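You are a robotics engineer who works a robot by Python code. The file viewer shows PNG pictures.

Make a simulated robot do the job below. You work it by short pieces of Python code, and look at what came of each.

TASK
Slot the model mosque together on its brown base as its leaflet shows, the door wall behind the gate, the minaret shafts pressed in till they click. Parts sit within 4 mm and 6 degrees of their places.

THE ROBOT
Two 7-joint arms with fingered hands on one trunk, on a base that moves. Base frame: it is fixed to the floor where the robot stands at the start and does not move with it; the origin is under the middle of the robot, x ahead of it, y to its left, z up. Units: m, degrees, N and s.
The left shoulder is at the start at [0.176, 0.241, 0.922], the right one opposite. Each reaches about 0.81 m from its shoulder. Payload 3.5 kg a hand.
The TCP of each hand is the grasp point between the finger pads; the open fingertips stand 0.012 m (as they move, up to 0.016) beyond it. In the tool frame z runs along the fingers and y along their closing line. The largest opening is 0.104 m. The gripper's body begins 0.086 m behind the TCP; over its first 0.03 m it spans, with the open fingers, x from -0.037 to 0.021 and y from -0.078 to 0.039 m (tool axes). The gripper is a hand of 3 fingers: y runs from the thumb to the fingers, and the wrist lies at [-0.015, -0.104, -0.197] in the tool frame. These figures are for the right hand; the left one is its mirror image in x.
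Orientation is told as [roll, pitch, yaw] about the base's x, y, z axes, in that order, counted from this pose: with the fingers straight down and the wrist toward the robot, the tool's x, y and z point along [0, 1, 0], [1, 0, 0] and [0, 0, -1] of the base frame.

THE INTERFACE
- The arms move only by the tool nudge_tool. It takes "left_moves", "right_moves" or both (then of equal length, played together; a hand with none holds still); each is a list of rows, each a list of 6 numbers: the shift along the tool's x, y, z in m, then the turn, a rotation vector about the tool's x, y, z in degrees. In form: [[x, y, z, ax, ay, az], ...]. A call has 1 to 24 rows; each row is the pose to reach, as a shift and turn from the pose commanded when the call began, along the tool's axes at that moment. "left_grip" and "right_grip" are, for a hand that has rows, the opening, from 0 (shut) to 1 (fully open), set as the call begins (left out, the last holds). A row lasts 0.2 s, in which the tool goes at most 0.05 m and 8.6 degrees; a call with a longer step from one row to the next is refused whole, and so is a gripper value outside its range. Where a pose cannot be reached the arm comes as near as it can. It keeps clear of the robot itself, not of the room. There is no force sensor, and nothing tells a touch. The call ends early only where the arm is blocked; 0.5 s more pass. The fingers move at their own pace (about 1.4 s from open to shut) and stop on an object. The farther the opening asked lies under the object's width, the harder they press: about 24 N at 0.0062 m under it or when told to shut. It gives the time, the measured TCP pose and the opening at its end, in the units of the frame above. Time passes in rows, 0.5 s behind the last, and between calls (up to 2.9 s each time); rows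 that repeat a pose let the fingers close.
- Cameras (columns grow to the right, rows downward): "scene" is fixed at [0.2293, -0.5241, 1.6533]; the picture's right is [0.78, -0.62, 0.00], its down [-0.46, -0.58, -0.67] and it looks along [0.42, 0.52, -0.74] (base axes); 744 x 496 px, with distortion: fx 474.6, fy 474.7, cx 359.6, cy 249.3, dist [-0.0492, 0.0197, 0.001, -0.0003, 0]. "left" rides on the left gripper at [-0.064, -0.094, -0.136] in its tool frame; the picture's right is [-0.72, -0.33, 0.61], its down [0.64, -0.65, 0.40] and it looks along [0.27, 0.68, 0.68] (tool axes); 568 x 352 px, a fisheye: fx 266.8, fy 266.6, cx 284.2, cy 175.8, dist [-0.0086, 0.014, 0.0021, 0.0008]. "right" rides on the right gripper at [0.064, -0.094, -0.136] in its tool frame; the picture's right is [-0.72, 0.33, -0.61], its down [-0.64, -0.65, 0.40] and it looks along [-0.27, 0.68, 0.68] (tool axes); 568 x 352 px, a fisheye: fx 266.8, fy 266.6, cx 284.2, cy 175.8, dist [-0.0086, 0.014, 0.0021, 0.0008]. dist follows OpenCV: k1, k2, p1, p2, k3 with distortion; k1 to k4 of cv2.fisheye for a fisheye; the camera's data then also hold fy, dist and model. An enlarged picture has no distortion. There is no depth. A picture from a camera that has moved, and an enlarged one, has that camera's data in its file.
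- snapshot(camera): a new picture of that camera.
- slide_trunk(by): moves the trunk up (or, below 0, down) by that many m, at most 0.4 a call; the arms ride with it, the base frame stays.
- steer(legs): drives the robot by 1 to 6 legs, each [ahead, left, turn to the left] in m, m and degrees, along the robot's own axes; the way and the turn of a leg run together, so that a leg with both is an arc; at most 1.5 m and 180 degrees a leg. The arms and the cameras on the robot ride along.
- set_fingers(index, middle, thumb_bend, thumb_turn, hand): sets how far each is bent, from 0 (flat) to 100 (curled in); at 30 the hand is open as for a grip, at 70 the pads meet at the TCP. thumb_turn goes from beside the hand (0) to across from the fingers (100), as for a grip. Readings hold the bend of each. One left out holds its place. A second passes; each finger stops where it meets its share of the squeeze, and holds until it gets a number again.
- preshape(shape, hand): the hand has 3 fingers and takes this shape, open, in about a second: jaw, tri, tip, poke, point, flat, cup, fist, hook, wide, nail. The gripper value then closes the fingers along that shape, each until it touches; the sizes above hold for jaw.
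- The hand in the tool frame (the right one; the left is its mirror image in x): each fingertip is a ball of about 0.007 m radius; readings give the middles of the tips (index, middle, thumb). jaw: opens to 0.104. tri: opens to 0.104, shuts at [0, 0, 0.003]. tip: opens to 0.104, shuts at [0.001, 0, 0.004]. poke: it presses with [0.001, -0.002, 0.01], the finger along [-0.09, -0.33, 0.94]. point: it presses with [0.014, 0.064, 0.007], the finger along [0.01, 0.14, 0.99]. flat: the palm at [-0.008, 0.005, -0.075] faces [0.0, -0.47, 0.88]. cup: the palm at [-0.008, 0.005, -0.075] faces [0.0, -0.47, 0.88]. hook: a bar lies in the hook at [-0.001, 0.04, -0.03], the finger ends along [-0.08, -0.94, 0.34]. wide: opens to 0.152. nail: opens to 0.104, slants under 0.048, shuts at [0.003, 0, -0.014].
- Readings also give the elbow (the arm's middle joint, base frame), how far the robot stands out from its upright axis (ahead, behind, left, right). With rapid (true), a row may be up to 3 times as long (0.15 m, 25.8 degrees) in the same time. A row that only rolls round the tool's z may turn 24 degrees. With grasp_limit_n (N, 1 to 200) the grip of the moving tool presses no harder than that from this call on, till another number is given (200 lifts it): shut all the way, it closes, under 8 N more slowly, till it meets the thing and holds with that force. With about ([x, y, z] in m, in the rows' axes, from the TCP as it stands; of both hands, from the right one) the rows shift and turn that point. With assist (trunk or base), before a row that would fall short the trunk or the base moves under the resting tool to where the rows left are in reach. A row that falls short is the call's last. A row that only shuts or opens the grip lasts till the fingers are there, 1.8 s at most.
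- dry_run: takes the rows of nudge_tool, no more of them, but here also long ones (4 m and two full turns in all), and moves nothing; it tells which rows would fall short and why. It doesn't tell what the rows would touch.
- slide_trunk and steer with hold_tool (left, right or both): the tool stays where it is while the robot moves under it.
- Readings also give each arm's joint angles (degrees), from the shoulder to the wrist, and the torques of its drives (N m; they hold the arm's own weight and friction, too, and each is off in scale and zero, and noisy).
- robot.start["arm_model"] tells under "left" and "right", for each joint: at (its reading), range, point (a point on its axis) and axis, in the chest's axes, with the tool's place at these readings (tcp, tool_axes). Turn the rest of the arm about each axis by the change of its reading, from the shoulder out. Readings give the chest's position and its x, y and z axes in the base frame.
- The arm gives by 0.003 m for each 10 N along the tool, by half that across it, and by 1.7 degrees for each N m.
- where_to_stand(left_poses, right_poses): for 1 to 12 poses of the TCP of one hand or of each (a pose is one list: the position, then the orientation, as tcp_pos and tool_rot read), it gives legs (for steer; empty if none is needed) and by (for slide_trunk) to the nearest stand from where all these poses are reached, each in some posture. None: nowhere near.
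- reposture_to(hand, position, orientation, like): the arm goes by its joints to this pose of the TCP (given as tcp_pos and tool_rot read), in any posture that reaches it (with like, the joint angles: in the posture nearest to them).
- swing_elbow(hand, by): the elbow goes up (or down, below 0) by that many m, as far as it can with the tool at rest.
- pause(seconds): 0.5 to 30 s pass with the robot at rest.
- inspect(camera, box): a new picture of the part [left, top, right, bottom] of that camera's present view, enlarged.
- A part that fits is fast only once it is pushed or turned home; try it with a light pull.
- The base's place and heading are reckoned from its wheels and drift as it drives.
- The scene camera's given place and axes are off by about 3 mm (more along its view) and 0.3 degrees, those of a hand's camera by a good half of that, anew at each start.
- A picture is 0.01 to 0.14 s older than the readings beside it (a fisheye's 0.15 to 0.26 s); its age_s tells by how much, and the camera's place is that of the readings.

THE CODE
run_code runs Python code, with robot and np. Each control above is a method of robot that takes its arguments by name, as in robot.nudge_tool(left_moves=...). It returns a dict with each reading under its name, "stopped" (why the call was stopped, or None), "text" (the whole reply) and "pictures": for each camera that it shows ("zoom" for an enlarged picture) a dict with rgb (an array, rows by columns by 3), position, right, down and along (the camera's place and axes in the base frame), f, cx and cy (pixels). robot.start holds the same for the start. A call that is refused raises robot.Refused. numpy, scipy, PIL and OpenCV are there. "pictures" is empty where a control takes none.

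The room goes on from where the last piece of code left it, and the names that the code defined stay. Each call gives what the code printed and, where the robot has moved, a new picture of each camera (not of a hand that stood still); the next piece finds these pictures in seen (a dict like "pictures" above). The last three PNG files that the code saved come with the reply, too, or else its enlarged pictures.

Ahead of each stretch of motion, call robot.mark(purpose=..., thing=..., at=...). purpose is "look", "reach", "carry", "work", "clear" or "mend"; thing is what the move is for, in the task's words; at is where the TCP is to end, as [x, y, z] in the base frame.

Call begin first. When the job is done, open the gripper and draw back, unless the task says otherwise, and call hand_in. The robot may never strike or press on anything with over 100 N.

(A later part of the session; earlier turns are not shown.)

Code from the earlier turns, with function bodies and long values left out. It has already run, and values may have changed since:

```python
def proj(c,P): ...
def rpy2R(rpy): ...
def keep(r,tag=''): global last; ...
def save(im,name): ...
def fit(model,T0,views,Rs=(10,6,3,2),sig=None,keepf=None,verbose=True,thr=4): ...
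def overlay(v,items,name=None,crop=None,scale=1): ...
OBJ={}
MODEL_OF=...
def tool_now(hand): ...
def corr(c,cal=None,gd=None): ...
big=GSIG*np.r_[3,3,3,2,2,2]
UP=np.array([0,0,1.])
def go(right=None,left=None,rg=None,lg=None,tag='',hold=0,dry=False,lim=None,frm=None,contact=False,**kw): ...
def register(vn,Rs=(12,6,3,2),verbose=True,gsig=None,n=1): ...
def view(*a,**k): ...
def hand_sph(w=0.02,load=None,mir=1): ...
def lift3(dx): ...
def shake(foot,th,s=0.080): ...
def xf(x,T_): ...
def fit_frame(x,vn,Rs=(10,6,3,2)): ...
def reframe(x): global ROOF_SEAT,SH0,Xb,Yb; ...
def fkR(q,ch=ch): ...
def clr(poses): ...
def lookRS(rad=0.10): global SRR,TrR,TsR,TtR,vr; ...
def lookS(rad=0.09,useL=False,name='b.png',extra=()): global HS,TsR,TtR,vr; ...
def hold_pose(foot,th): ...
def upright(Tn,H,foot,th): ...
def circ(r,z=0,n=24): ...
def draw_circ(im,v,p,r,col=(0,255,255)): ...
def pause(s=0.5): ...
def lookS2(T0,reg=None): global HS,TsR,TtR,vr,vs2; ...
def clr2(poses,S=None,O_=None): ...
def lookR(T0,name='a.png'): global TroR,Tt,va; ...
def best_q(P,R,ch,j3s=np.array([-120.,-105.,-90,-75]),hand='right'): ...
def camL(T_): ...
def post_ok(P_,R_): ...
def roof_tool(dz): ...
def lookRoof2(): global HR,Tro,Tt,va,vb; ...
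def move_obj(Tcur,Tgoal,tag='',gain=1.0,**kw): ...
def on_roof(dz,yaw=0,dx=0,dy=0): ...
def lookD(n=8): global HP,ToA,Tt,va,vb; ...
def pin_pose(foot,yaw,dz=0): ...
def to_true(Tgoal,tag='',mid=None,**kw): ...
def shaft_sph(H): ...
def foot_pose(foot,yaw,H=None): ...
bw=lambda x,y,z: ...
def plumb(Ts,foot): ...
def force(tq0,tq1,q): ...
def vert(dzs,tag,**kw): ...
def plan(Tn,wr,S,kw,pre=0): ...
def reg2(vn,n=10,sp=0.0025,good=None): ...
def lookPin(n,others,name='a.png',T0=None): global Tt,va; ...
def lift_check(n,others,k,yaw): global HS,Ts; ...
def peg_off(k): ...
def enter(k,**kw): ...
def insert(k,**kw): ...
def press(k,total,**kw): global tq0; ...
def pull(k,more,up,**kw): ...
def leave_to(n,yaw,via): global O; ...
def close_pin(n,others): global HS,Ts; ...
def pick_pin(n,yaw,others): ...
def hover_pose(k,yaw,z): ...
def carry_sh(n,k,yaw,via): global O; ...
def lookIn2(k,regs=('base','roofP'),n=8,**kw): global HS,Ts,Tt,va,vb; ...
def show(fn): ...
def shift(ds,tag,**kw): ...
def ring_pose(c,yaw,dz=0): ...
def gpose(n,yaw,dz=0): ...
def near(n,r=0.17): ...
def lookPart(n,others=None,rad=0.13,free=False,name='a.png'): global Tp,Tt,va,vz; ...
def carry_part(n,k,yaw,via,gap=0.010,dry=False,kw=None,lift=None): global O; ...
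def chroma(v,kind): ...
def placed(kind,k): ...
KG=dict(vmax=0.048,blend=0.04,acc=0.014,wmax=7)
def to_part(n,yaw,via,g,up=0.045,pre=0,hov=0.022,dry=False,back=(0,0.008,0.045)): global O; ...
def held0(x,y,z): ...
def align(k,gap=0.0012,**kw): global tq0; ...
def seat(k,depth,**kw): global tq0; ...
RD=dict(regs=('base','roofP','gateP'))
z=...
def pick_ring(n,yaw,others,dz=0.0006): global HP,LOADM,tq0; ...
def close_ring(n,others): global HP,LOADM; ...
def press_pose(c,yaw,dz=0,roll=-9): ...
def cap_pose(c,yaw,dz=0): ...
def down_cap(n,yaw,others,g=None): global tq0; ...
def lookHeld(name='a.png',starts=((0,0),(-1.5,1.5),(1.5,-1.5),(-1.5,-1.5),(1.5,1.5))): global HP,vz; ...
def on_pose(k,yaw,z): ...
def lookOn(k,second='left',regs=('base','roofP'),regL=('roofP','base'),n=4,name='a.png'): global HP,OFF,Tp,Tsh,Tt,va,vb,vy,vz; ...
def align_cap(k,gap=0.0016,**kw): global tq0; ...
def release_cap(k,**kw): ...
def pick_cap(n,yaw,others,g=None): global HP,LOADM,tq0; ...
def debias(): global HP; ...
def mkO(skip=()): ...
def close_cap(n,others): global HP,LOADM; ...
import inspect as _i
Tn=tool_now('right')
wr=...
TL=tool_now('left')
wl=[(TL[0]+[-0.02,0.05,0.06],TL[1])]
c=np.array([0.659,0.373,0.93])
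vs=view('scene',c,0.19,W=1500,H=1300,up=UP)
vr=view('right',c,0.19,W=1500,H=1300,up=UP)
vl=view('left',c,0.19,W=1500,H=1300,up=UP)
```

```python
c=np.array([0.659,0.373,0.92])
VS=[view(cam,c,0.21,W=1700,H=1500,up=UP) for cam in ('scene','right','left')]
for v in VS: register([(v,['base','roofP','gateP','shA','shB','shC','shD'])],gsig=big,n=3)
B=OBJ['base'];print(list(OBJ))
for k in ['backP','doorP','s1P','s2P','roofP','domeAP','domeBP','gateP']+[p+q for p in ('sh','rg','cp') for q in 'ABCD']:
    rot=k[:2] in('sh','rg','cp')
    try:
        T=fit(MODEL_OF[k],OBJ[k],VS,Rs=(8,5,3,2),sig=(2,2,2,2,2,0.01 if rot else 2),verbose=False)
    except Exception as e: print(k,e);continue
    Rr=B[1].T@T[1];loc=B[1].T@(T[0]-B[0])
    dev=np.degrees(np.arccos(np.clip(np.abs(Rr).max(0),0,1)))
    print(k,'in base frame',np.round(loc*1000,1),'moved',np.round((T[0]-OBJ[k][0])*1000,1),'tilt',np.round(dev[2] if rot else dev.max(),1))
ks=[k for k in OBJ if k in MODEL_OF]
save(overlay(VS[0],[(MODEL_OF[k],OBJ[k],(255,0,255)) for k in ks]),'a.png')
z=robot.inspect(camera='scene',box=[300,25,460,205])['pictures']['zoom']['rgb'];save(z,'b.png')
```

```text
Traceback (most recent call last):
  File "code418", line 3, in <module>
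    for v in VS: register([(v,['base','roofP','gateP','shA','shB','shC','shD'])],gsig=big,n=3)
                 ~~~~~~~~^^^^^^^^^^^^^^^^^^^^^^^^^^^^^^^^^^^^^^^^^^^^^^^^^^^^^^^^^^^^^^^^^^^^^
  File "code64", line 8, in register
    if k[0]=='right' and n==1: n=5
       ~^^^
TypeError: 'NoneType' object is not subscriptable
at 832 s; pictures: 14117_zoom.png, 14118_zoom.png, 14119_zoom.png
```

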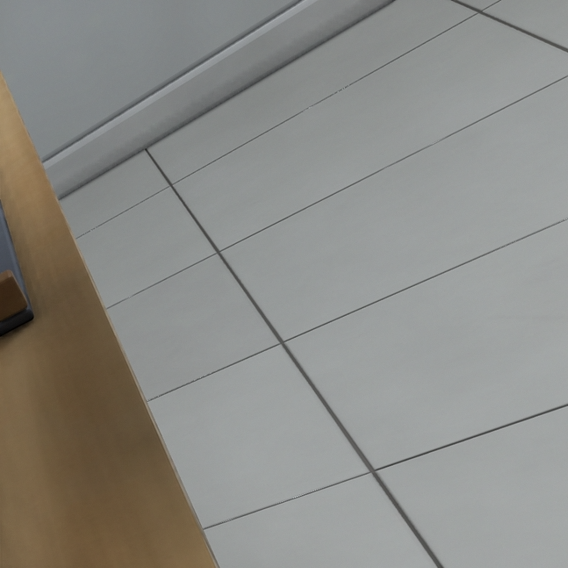

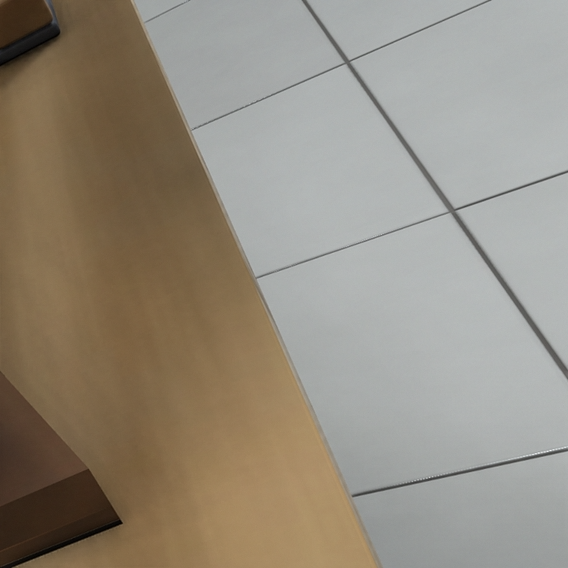

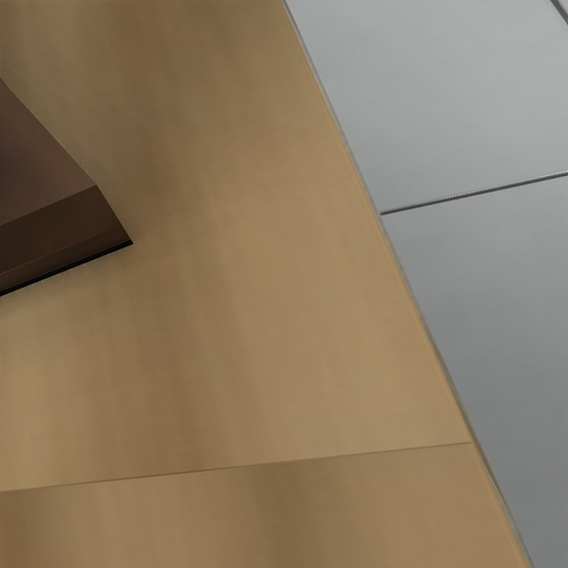

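```python
for v in VS[1:]: register([(v,['base','roofP','gateP','shA','shB','shC','shD'])],gsig=big,n=3)
B=OBJ['base'];print(list(OBJ))
for k in ['base','backP','doorP','s1P','s2P','roofP','domeAP','domeBP','gateP']+[p+q for p in ('sh','rg','cp') for q in 'ABCD']:
    rot=k[:2] in('sh','rg','cp')
    try:
        T=fit(MODEL_OF[k],OBJ[k],VS,Rs=(8,5,3,2),sig=(2,2,2,2,2,0.01 if rot else 2),verbose=False)
    except Exception as e: print(k,e);continue
    Rr=B[1].T@T[1];loc=B[1].T@(T[0]-B[0])
    dev=np.degrees(np.arccos(np.clip(np.abs(Rr).max(0),0,1)))
    print(k,'in base frame',np.round(loc*1000,1),'moved',np.round((T[0]-OBJ[k][0])*1000,1),'tilt',np.round(dev[2] if rot else dev.max(),1))
ks=[k for k in OBJ if k in MODEL_OF]
save(overlay(VS[0],[(MODEL_OF[k],OBJ[k],(255,0,255)) for k in ks]),'a.png')
z=robot.inspect(camera='scene',box=[300,25,460,205])['pictures']['zoom']['rgb'];save(z,'b.png')
z=robot.inspect(camera='scene',box=[322,122,366,166])['pictures']['zoom']['rgb'];save(z,'c.png')
```

```text
reg ('right', 770.9) [ 0.63 -0.36 -0.79] [ 0.022 -0.09   0.06 ] 858
reg ('left', 770.9) [0.14 0.08 1.08] [0.126 0.005 0.034] 790
['door', 'back', 's1', 's2', 'domeA', 'domeB', 'gate', 'roof', 'base', 'backP', 'doorP', 's1P', 's2P', 'gateP', 'holdhA', 'holdhB', 'holdhG', 'roofP', 'domeAP', 'domeBP', 'shA', 'shD', 'shB', 'shC', 'rgA', 'rgD', 'rgC', 'rgB', 'cpA', 'cpB', 'cpC', 'cpD']
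base in base frame [-0.1  0.2 -0. ] moved [-0.1  0.1 -0. ] tilt 0.1
backP in base frame [44.3 -1.   0.6] moved [ 0.  -1.7 -0.4] tilt 0.5
doorP in base frame [-45.4   0.9   0.1] moved [-0.5  0.5 -0.2] tilt 0.4
s1P in base frame [ -0.5 -59.   -0.5] moved [-0.2  0.8 -1.6] tilt 0.7
s2P in base frame [-0.3 61.1  1.1] moved [ 0.  -0.7  0.1] tilt 0.7
roofP in base frame [-0.1 -0.7 80. ] moved [-0.5  0.4  0.2] tilt 0.1
domeAP in base frame [  0.1  -0.5 102. ] moved [-0.1  0.8  0.2] tilt 0.6
domeBP in base frame [  0.4   0.2 101.7] moved [-0.2  1.1  0. ] tilt 2.1
gateP in base frame [-80.5   3.4  -2.2] moved [ 0.6  3.2 -2.4] tilt 0.4
shA in base frame [ 73.4 111.7   1.4] moved [-1.1  1.4  1.4] tilt 1.0
shB in base frame [  73.9 -109.9    0.1] moved [-0.1  0.1  0.1] tilt 0.2
shC in base frame [ -72.7 -107.4   -2.2] moved [ 0.5  2.9 -2.1] tilt 0.6
shD in base frame [-73.9 110.6  -0.1] moved [-0.1  0.6 -0.1] tilt 0.2
rgA in base frame [ 74.  109.5 110.6] moved [ 0.2 -0.4  0.6] tilt 0.6
rgB in base frame [  73.4 -110.3  110.4] moved [-0.5 -0.4  0.5] tilt 0.3
rgC in base frame [ -73.2 -109.4  110.3] moved [0.6 0.9 0.3] tilt 0.7
rgD in base frame [-73.7 110.2 110.7] moved [0.2 0.3 0.7] tilt 1.1
cpA in base frame [ 74.2 109.7 120.4] moved [ 0.3 -0.2  0.3] tilt 0.2
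cpB in base frame [  73.3 -109.8  120.1] moved [-0.7 -0.   0.1] tilt 0.1
cpC in base frame [ -73.9 -110.2  119.9] moved [ 0.2 -0.1 -0.1] tilt 0.2
cpD in base frame [-73.4 110.7 120.3] moved [0.4 0.9 0.3] tilt 1.1
at 835 s; pictures: a.png, b.png, c.png
```

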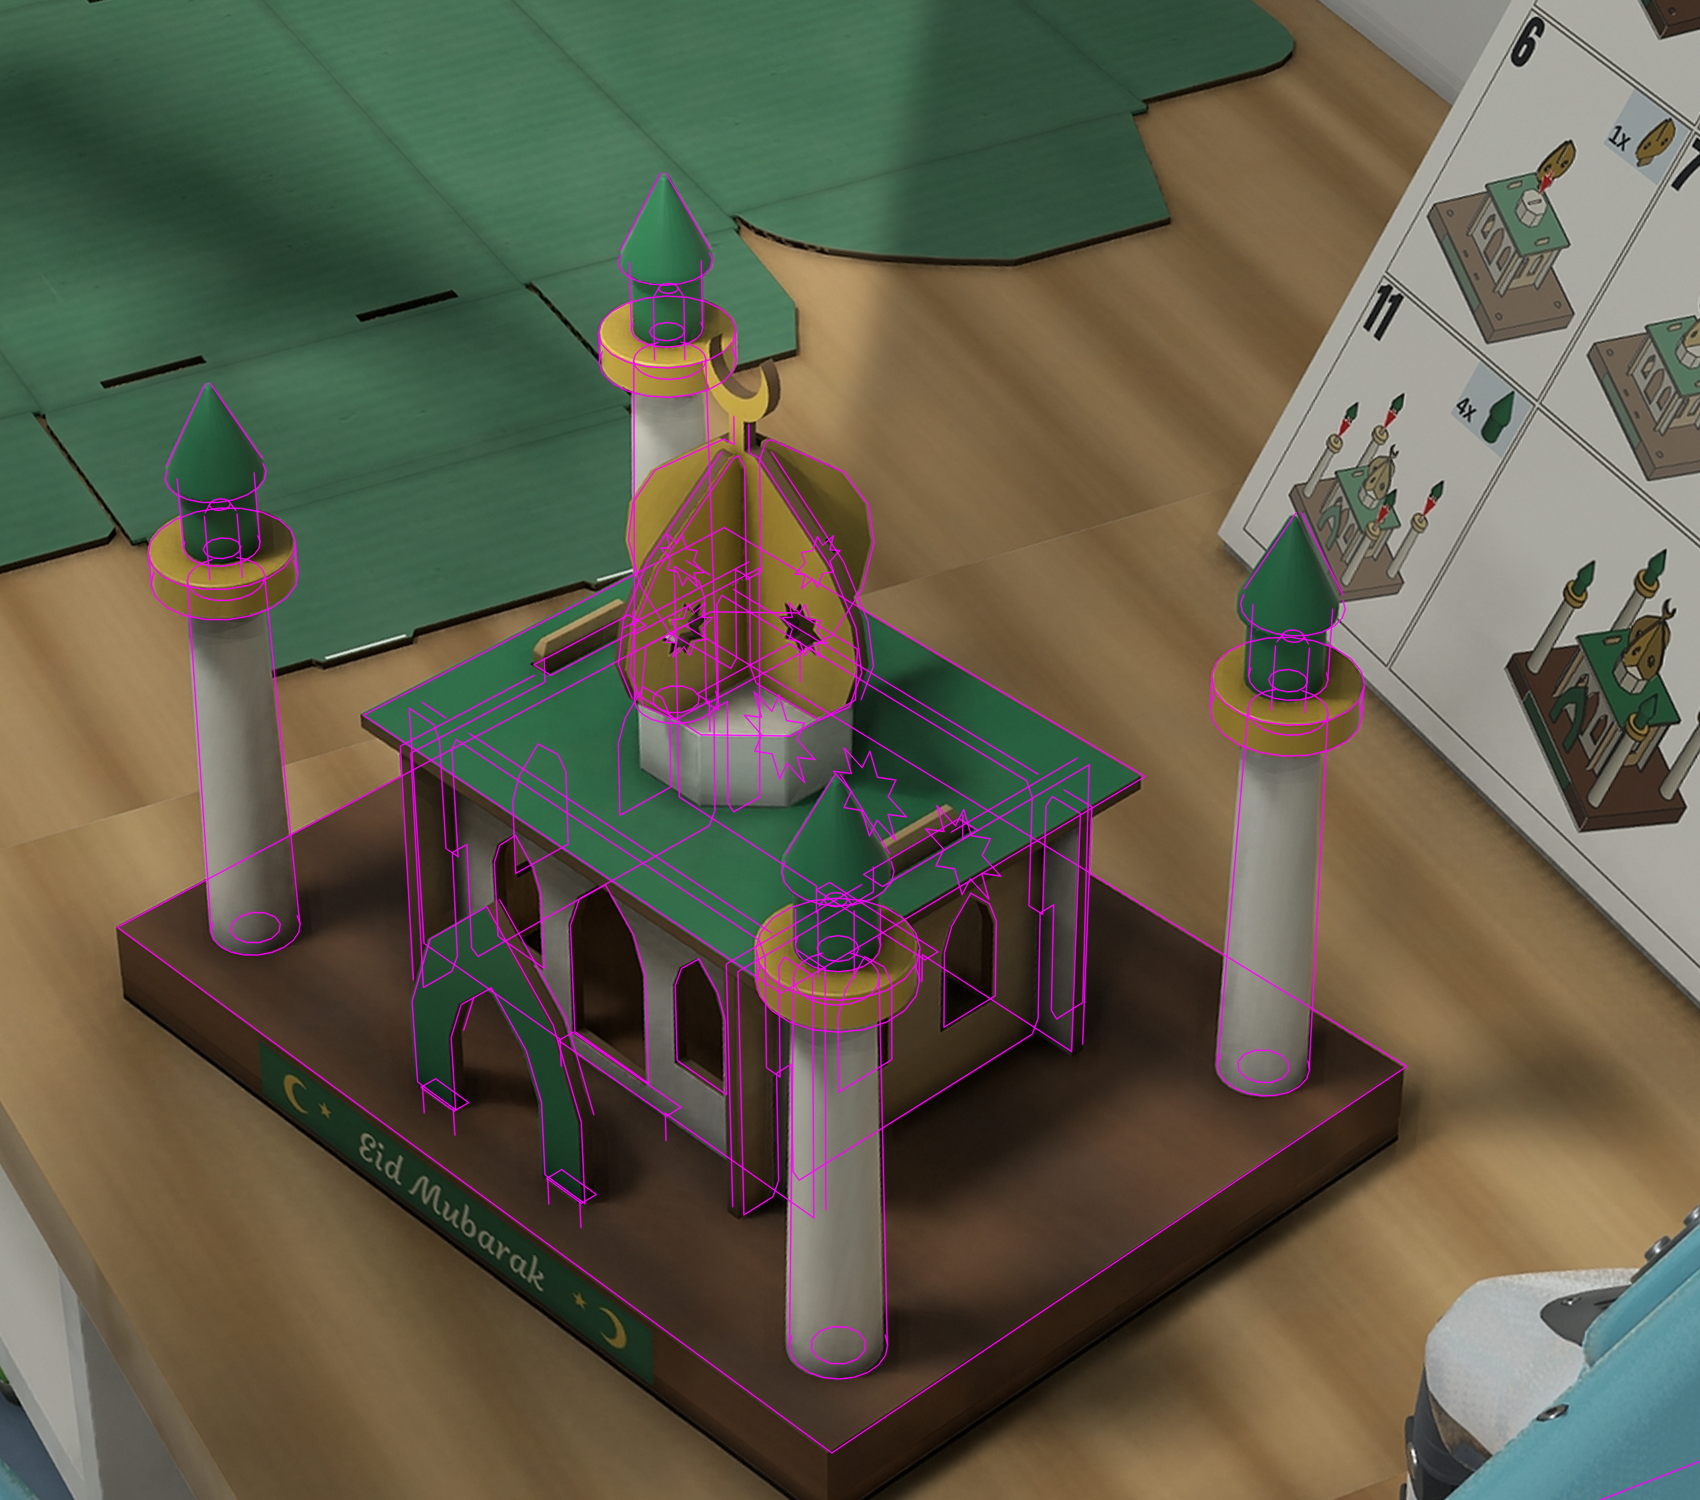

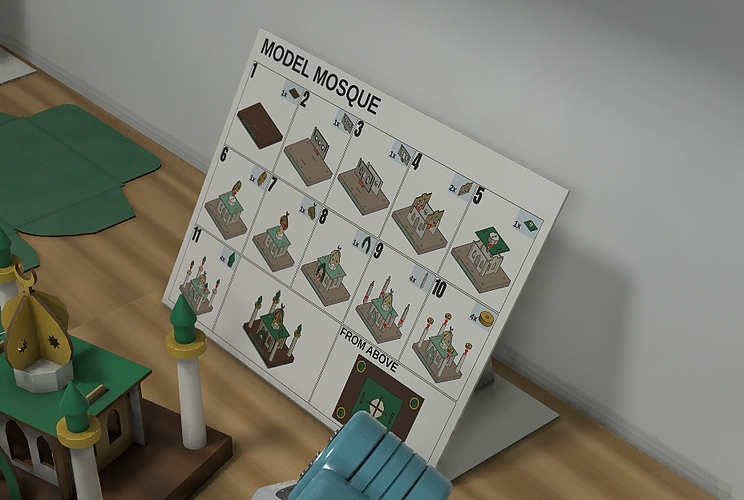

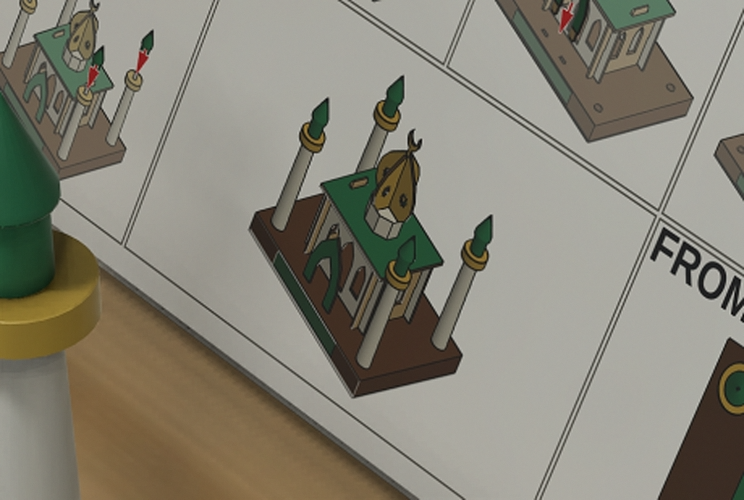

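```python
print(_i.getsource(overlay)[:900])
import cv2
def rect(v,P0,ex,ez,w,h,s=0.00008):
    xs=np.arange(-w/2,w/2,s);zs=np.arange(h/2,-h/2,-s);X,Z=np.meshgrid(xs,zs)
    P=P0+X[...,None]*ex+Z[...,None]*ez
    uv=proj(v,P.reshape(-1,3))
    uv=np.asarray(uv)[:,:2].reshape(X.shape+(2,)).astype(np.float32)
    return cv2.remap(v['rgb'],uv[...,0],uv[...,1],cv2.INTER_CUBIC)
ex=-B[1][:,1];n=-B[1][:,0]
v=view('scene',B[0]+[0,0,0.185],0.03,W=800,H=800,up=UP)
a=rect(v,B[0]+[0,0,0.183]+n*0.0018,ex,UP,0.05,0.05)
vq=view('left',np.array([0.93,0.33,0.88]),0.07,W=1000,H=1000,up=UP)
save(a,'a.png');save(vq['rgb'],'b.png')
g=rect(VS[1],B[0]+n*0.082+[0,0,0.03],ex,UP,0.11,0.08,0.00015);g2=rect(VS[0],B[0]+n*0.082+[0,0,0.03],ex,UP,0.11,0.08,0.00015)
save(np.hstack([g,g2]),'c.png')
```

```text
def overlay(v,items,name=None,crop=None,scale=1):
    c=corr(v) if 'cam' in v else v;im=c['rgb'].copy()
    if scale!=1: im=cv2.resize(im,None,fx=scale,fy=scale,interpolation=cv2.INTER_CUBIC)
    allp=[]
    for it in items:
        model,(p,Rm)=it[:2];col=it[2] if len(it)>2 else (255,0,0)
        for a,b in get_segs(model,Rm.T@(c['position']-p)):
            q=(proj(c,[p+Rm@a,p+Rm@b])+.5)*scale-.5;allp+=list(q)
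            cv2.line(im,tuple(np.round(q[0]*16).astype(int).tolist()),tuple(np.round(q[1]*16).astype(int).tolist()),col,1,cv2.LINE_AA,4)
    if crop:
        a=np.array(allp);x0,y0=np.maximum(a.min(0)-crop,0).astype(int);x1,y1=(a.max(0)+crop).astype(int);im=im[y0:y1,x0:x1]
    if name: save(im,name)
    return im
at 840 s; pictures: a.png, b.png, c.png
```

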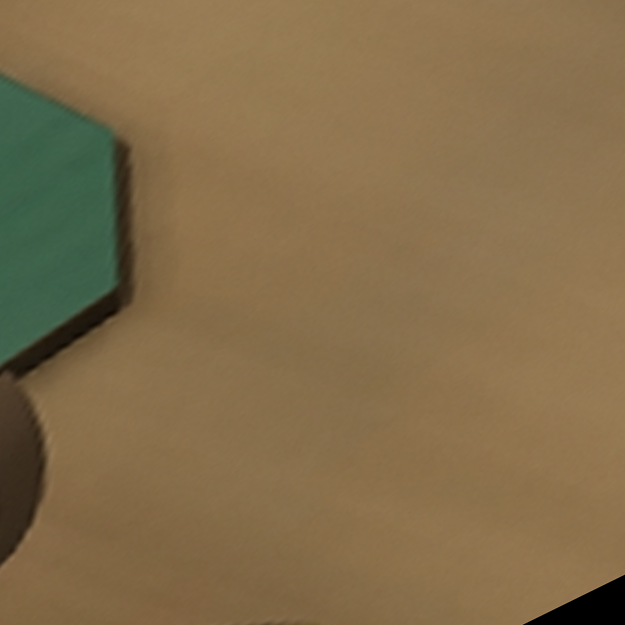

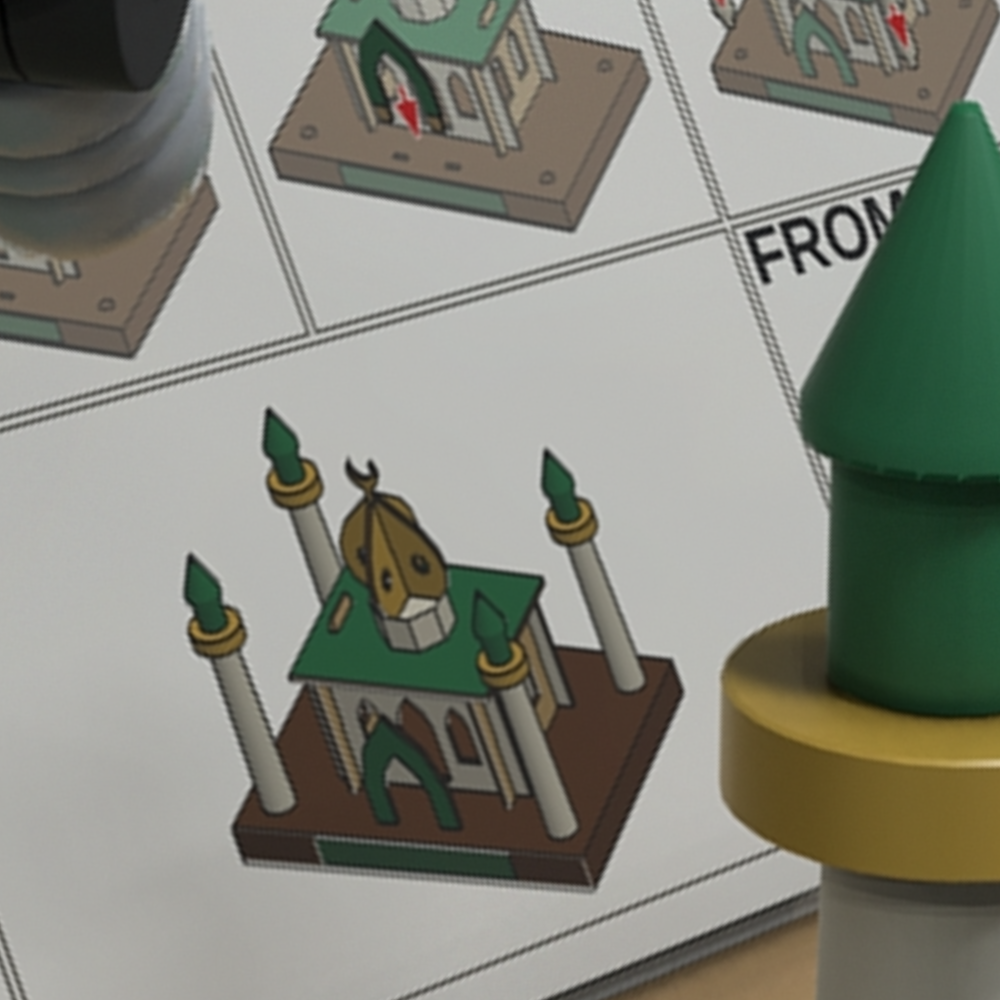

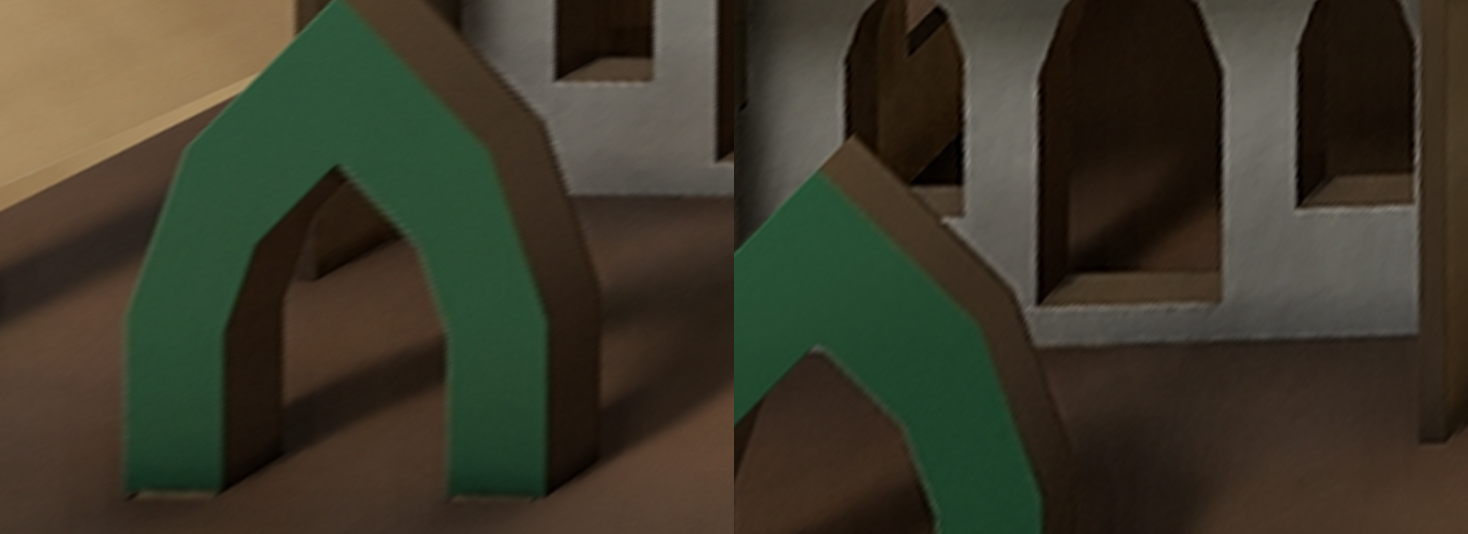

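```python
cs=corr(VS[0]) if 'cam' in VS[0] else VS[0]
a=rect(cs,B[0]+[0,0,0.180]+n*0.0018,ex,UP,0.06,0.06,0.0001)
g=rect(cs,B[0]+n*0.082+[0,0,0.035],ex,UP,0.09,0.09,0.00015)
cv2.line(g,(g.shape[1]//2,0),(g.shape[1]//2,g.shape[0]),(255,0,255),1)
cv2.line(a,(a.shape[1]//2,0),(a.shape[1]//2,a.shape[0]),(255,0,255),1)
h=min(a.shape[0],g.shape[0]);save(np.hstack([a[:h],g[:h]]),'a.png')
```

```text
at 840 s; pictures: a.png
```

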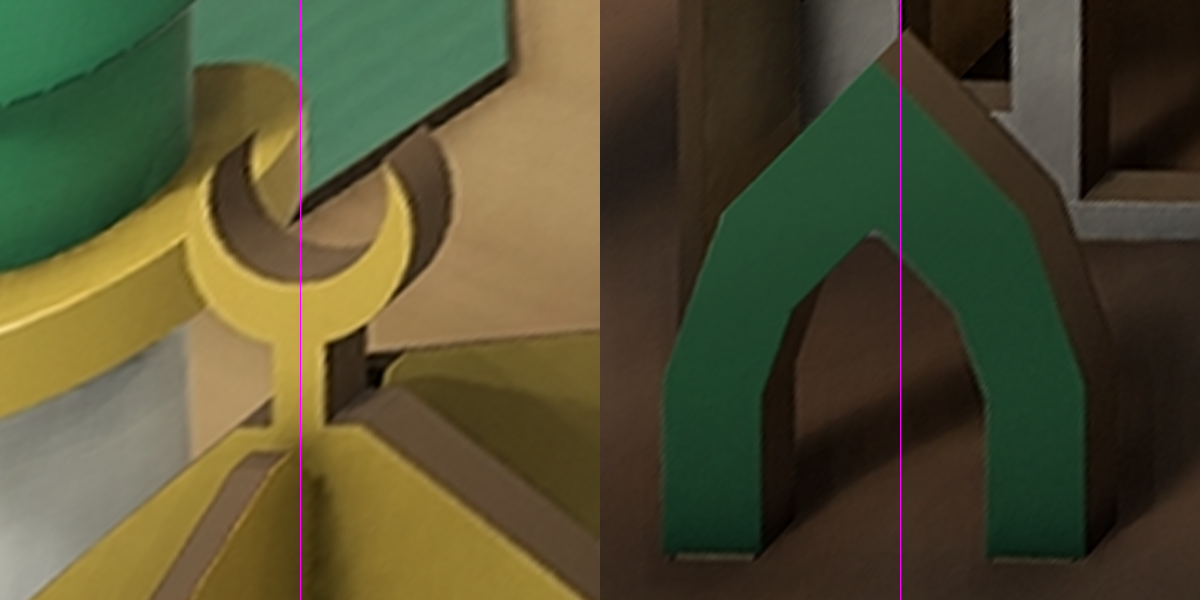

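Request:
hand_in()

```text
Handed in.
```

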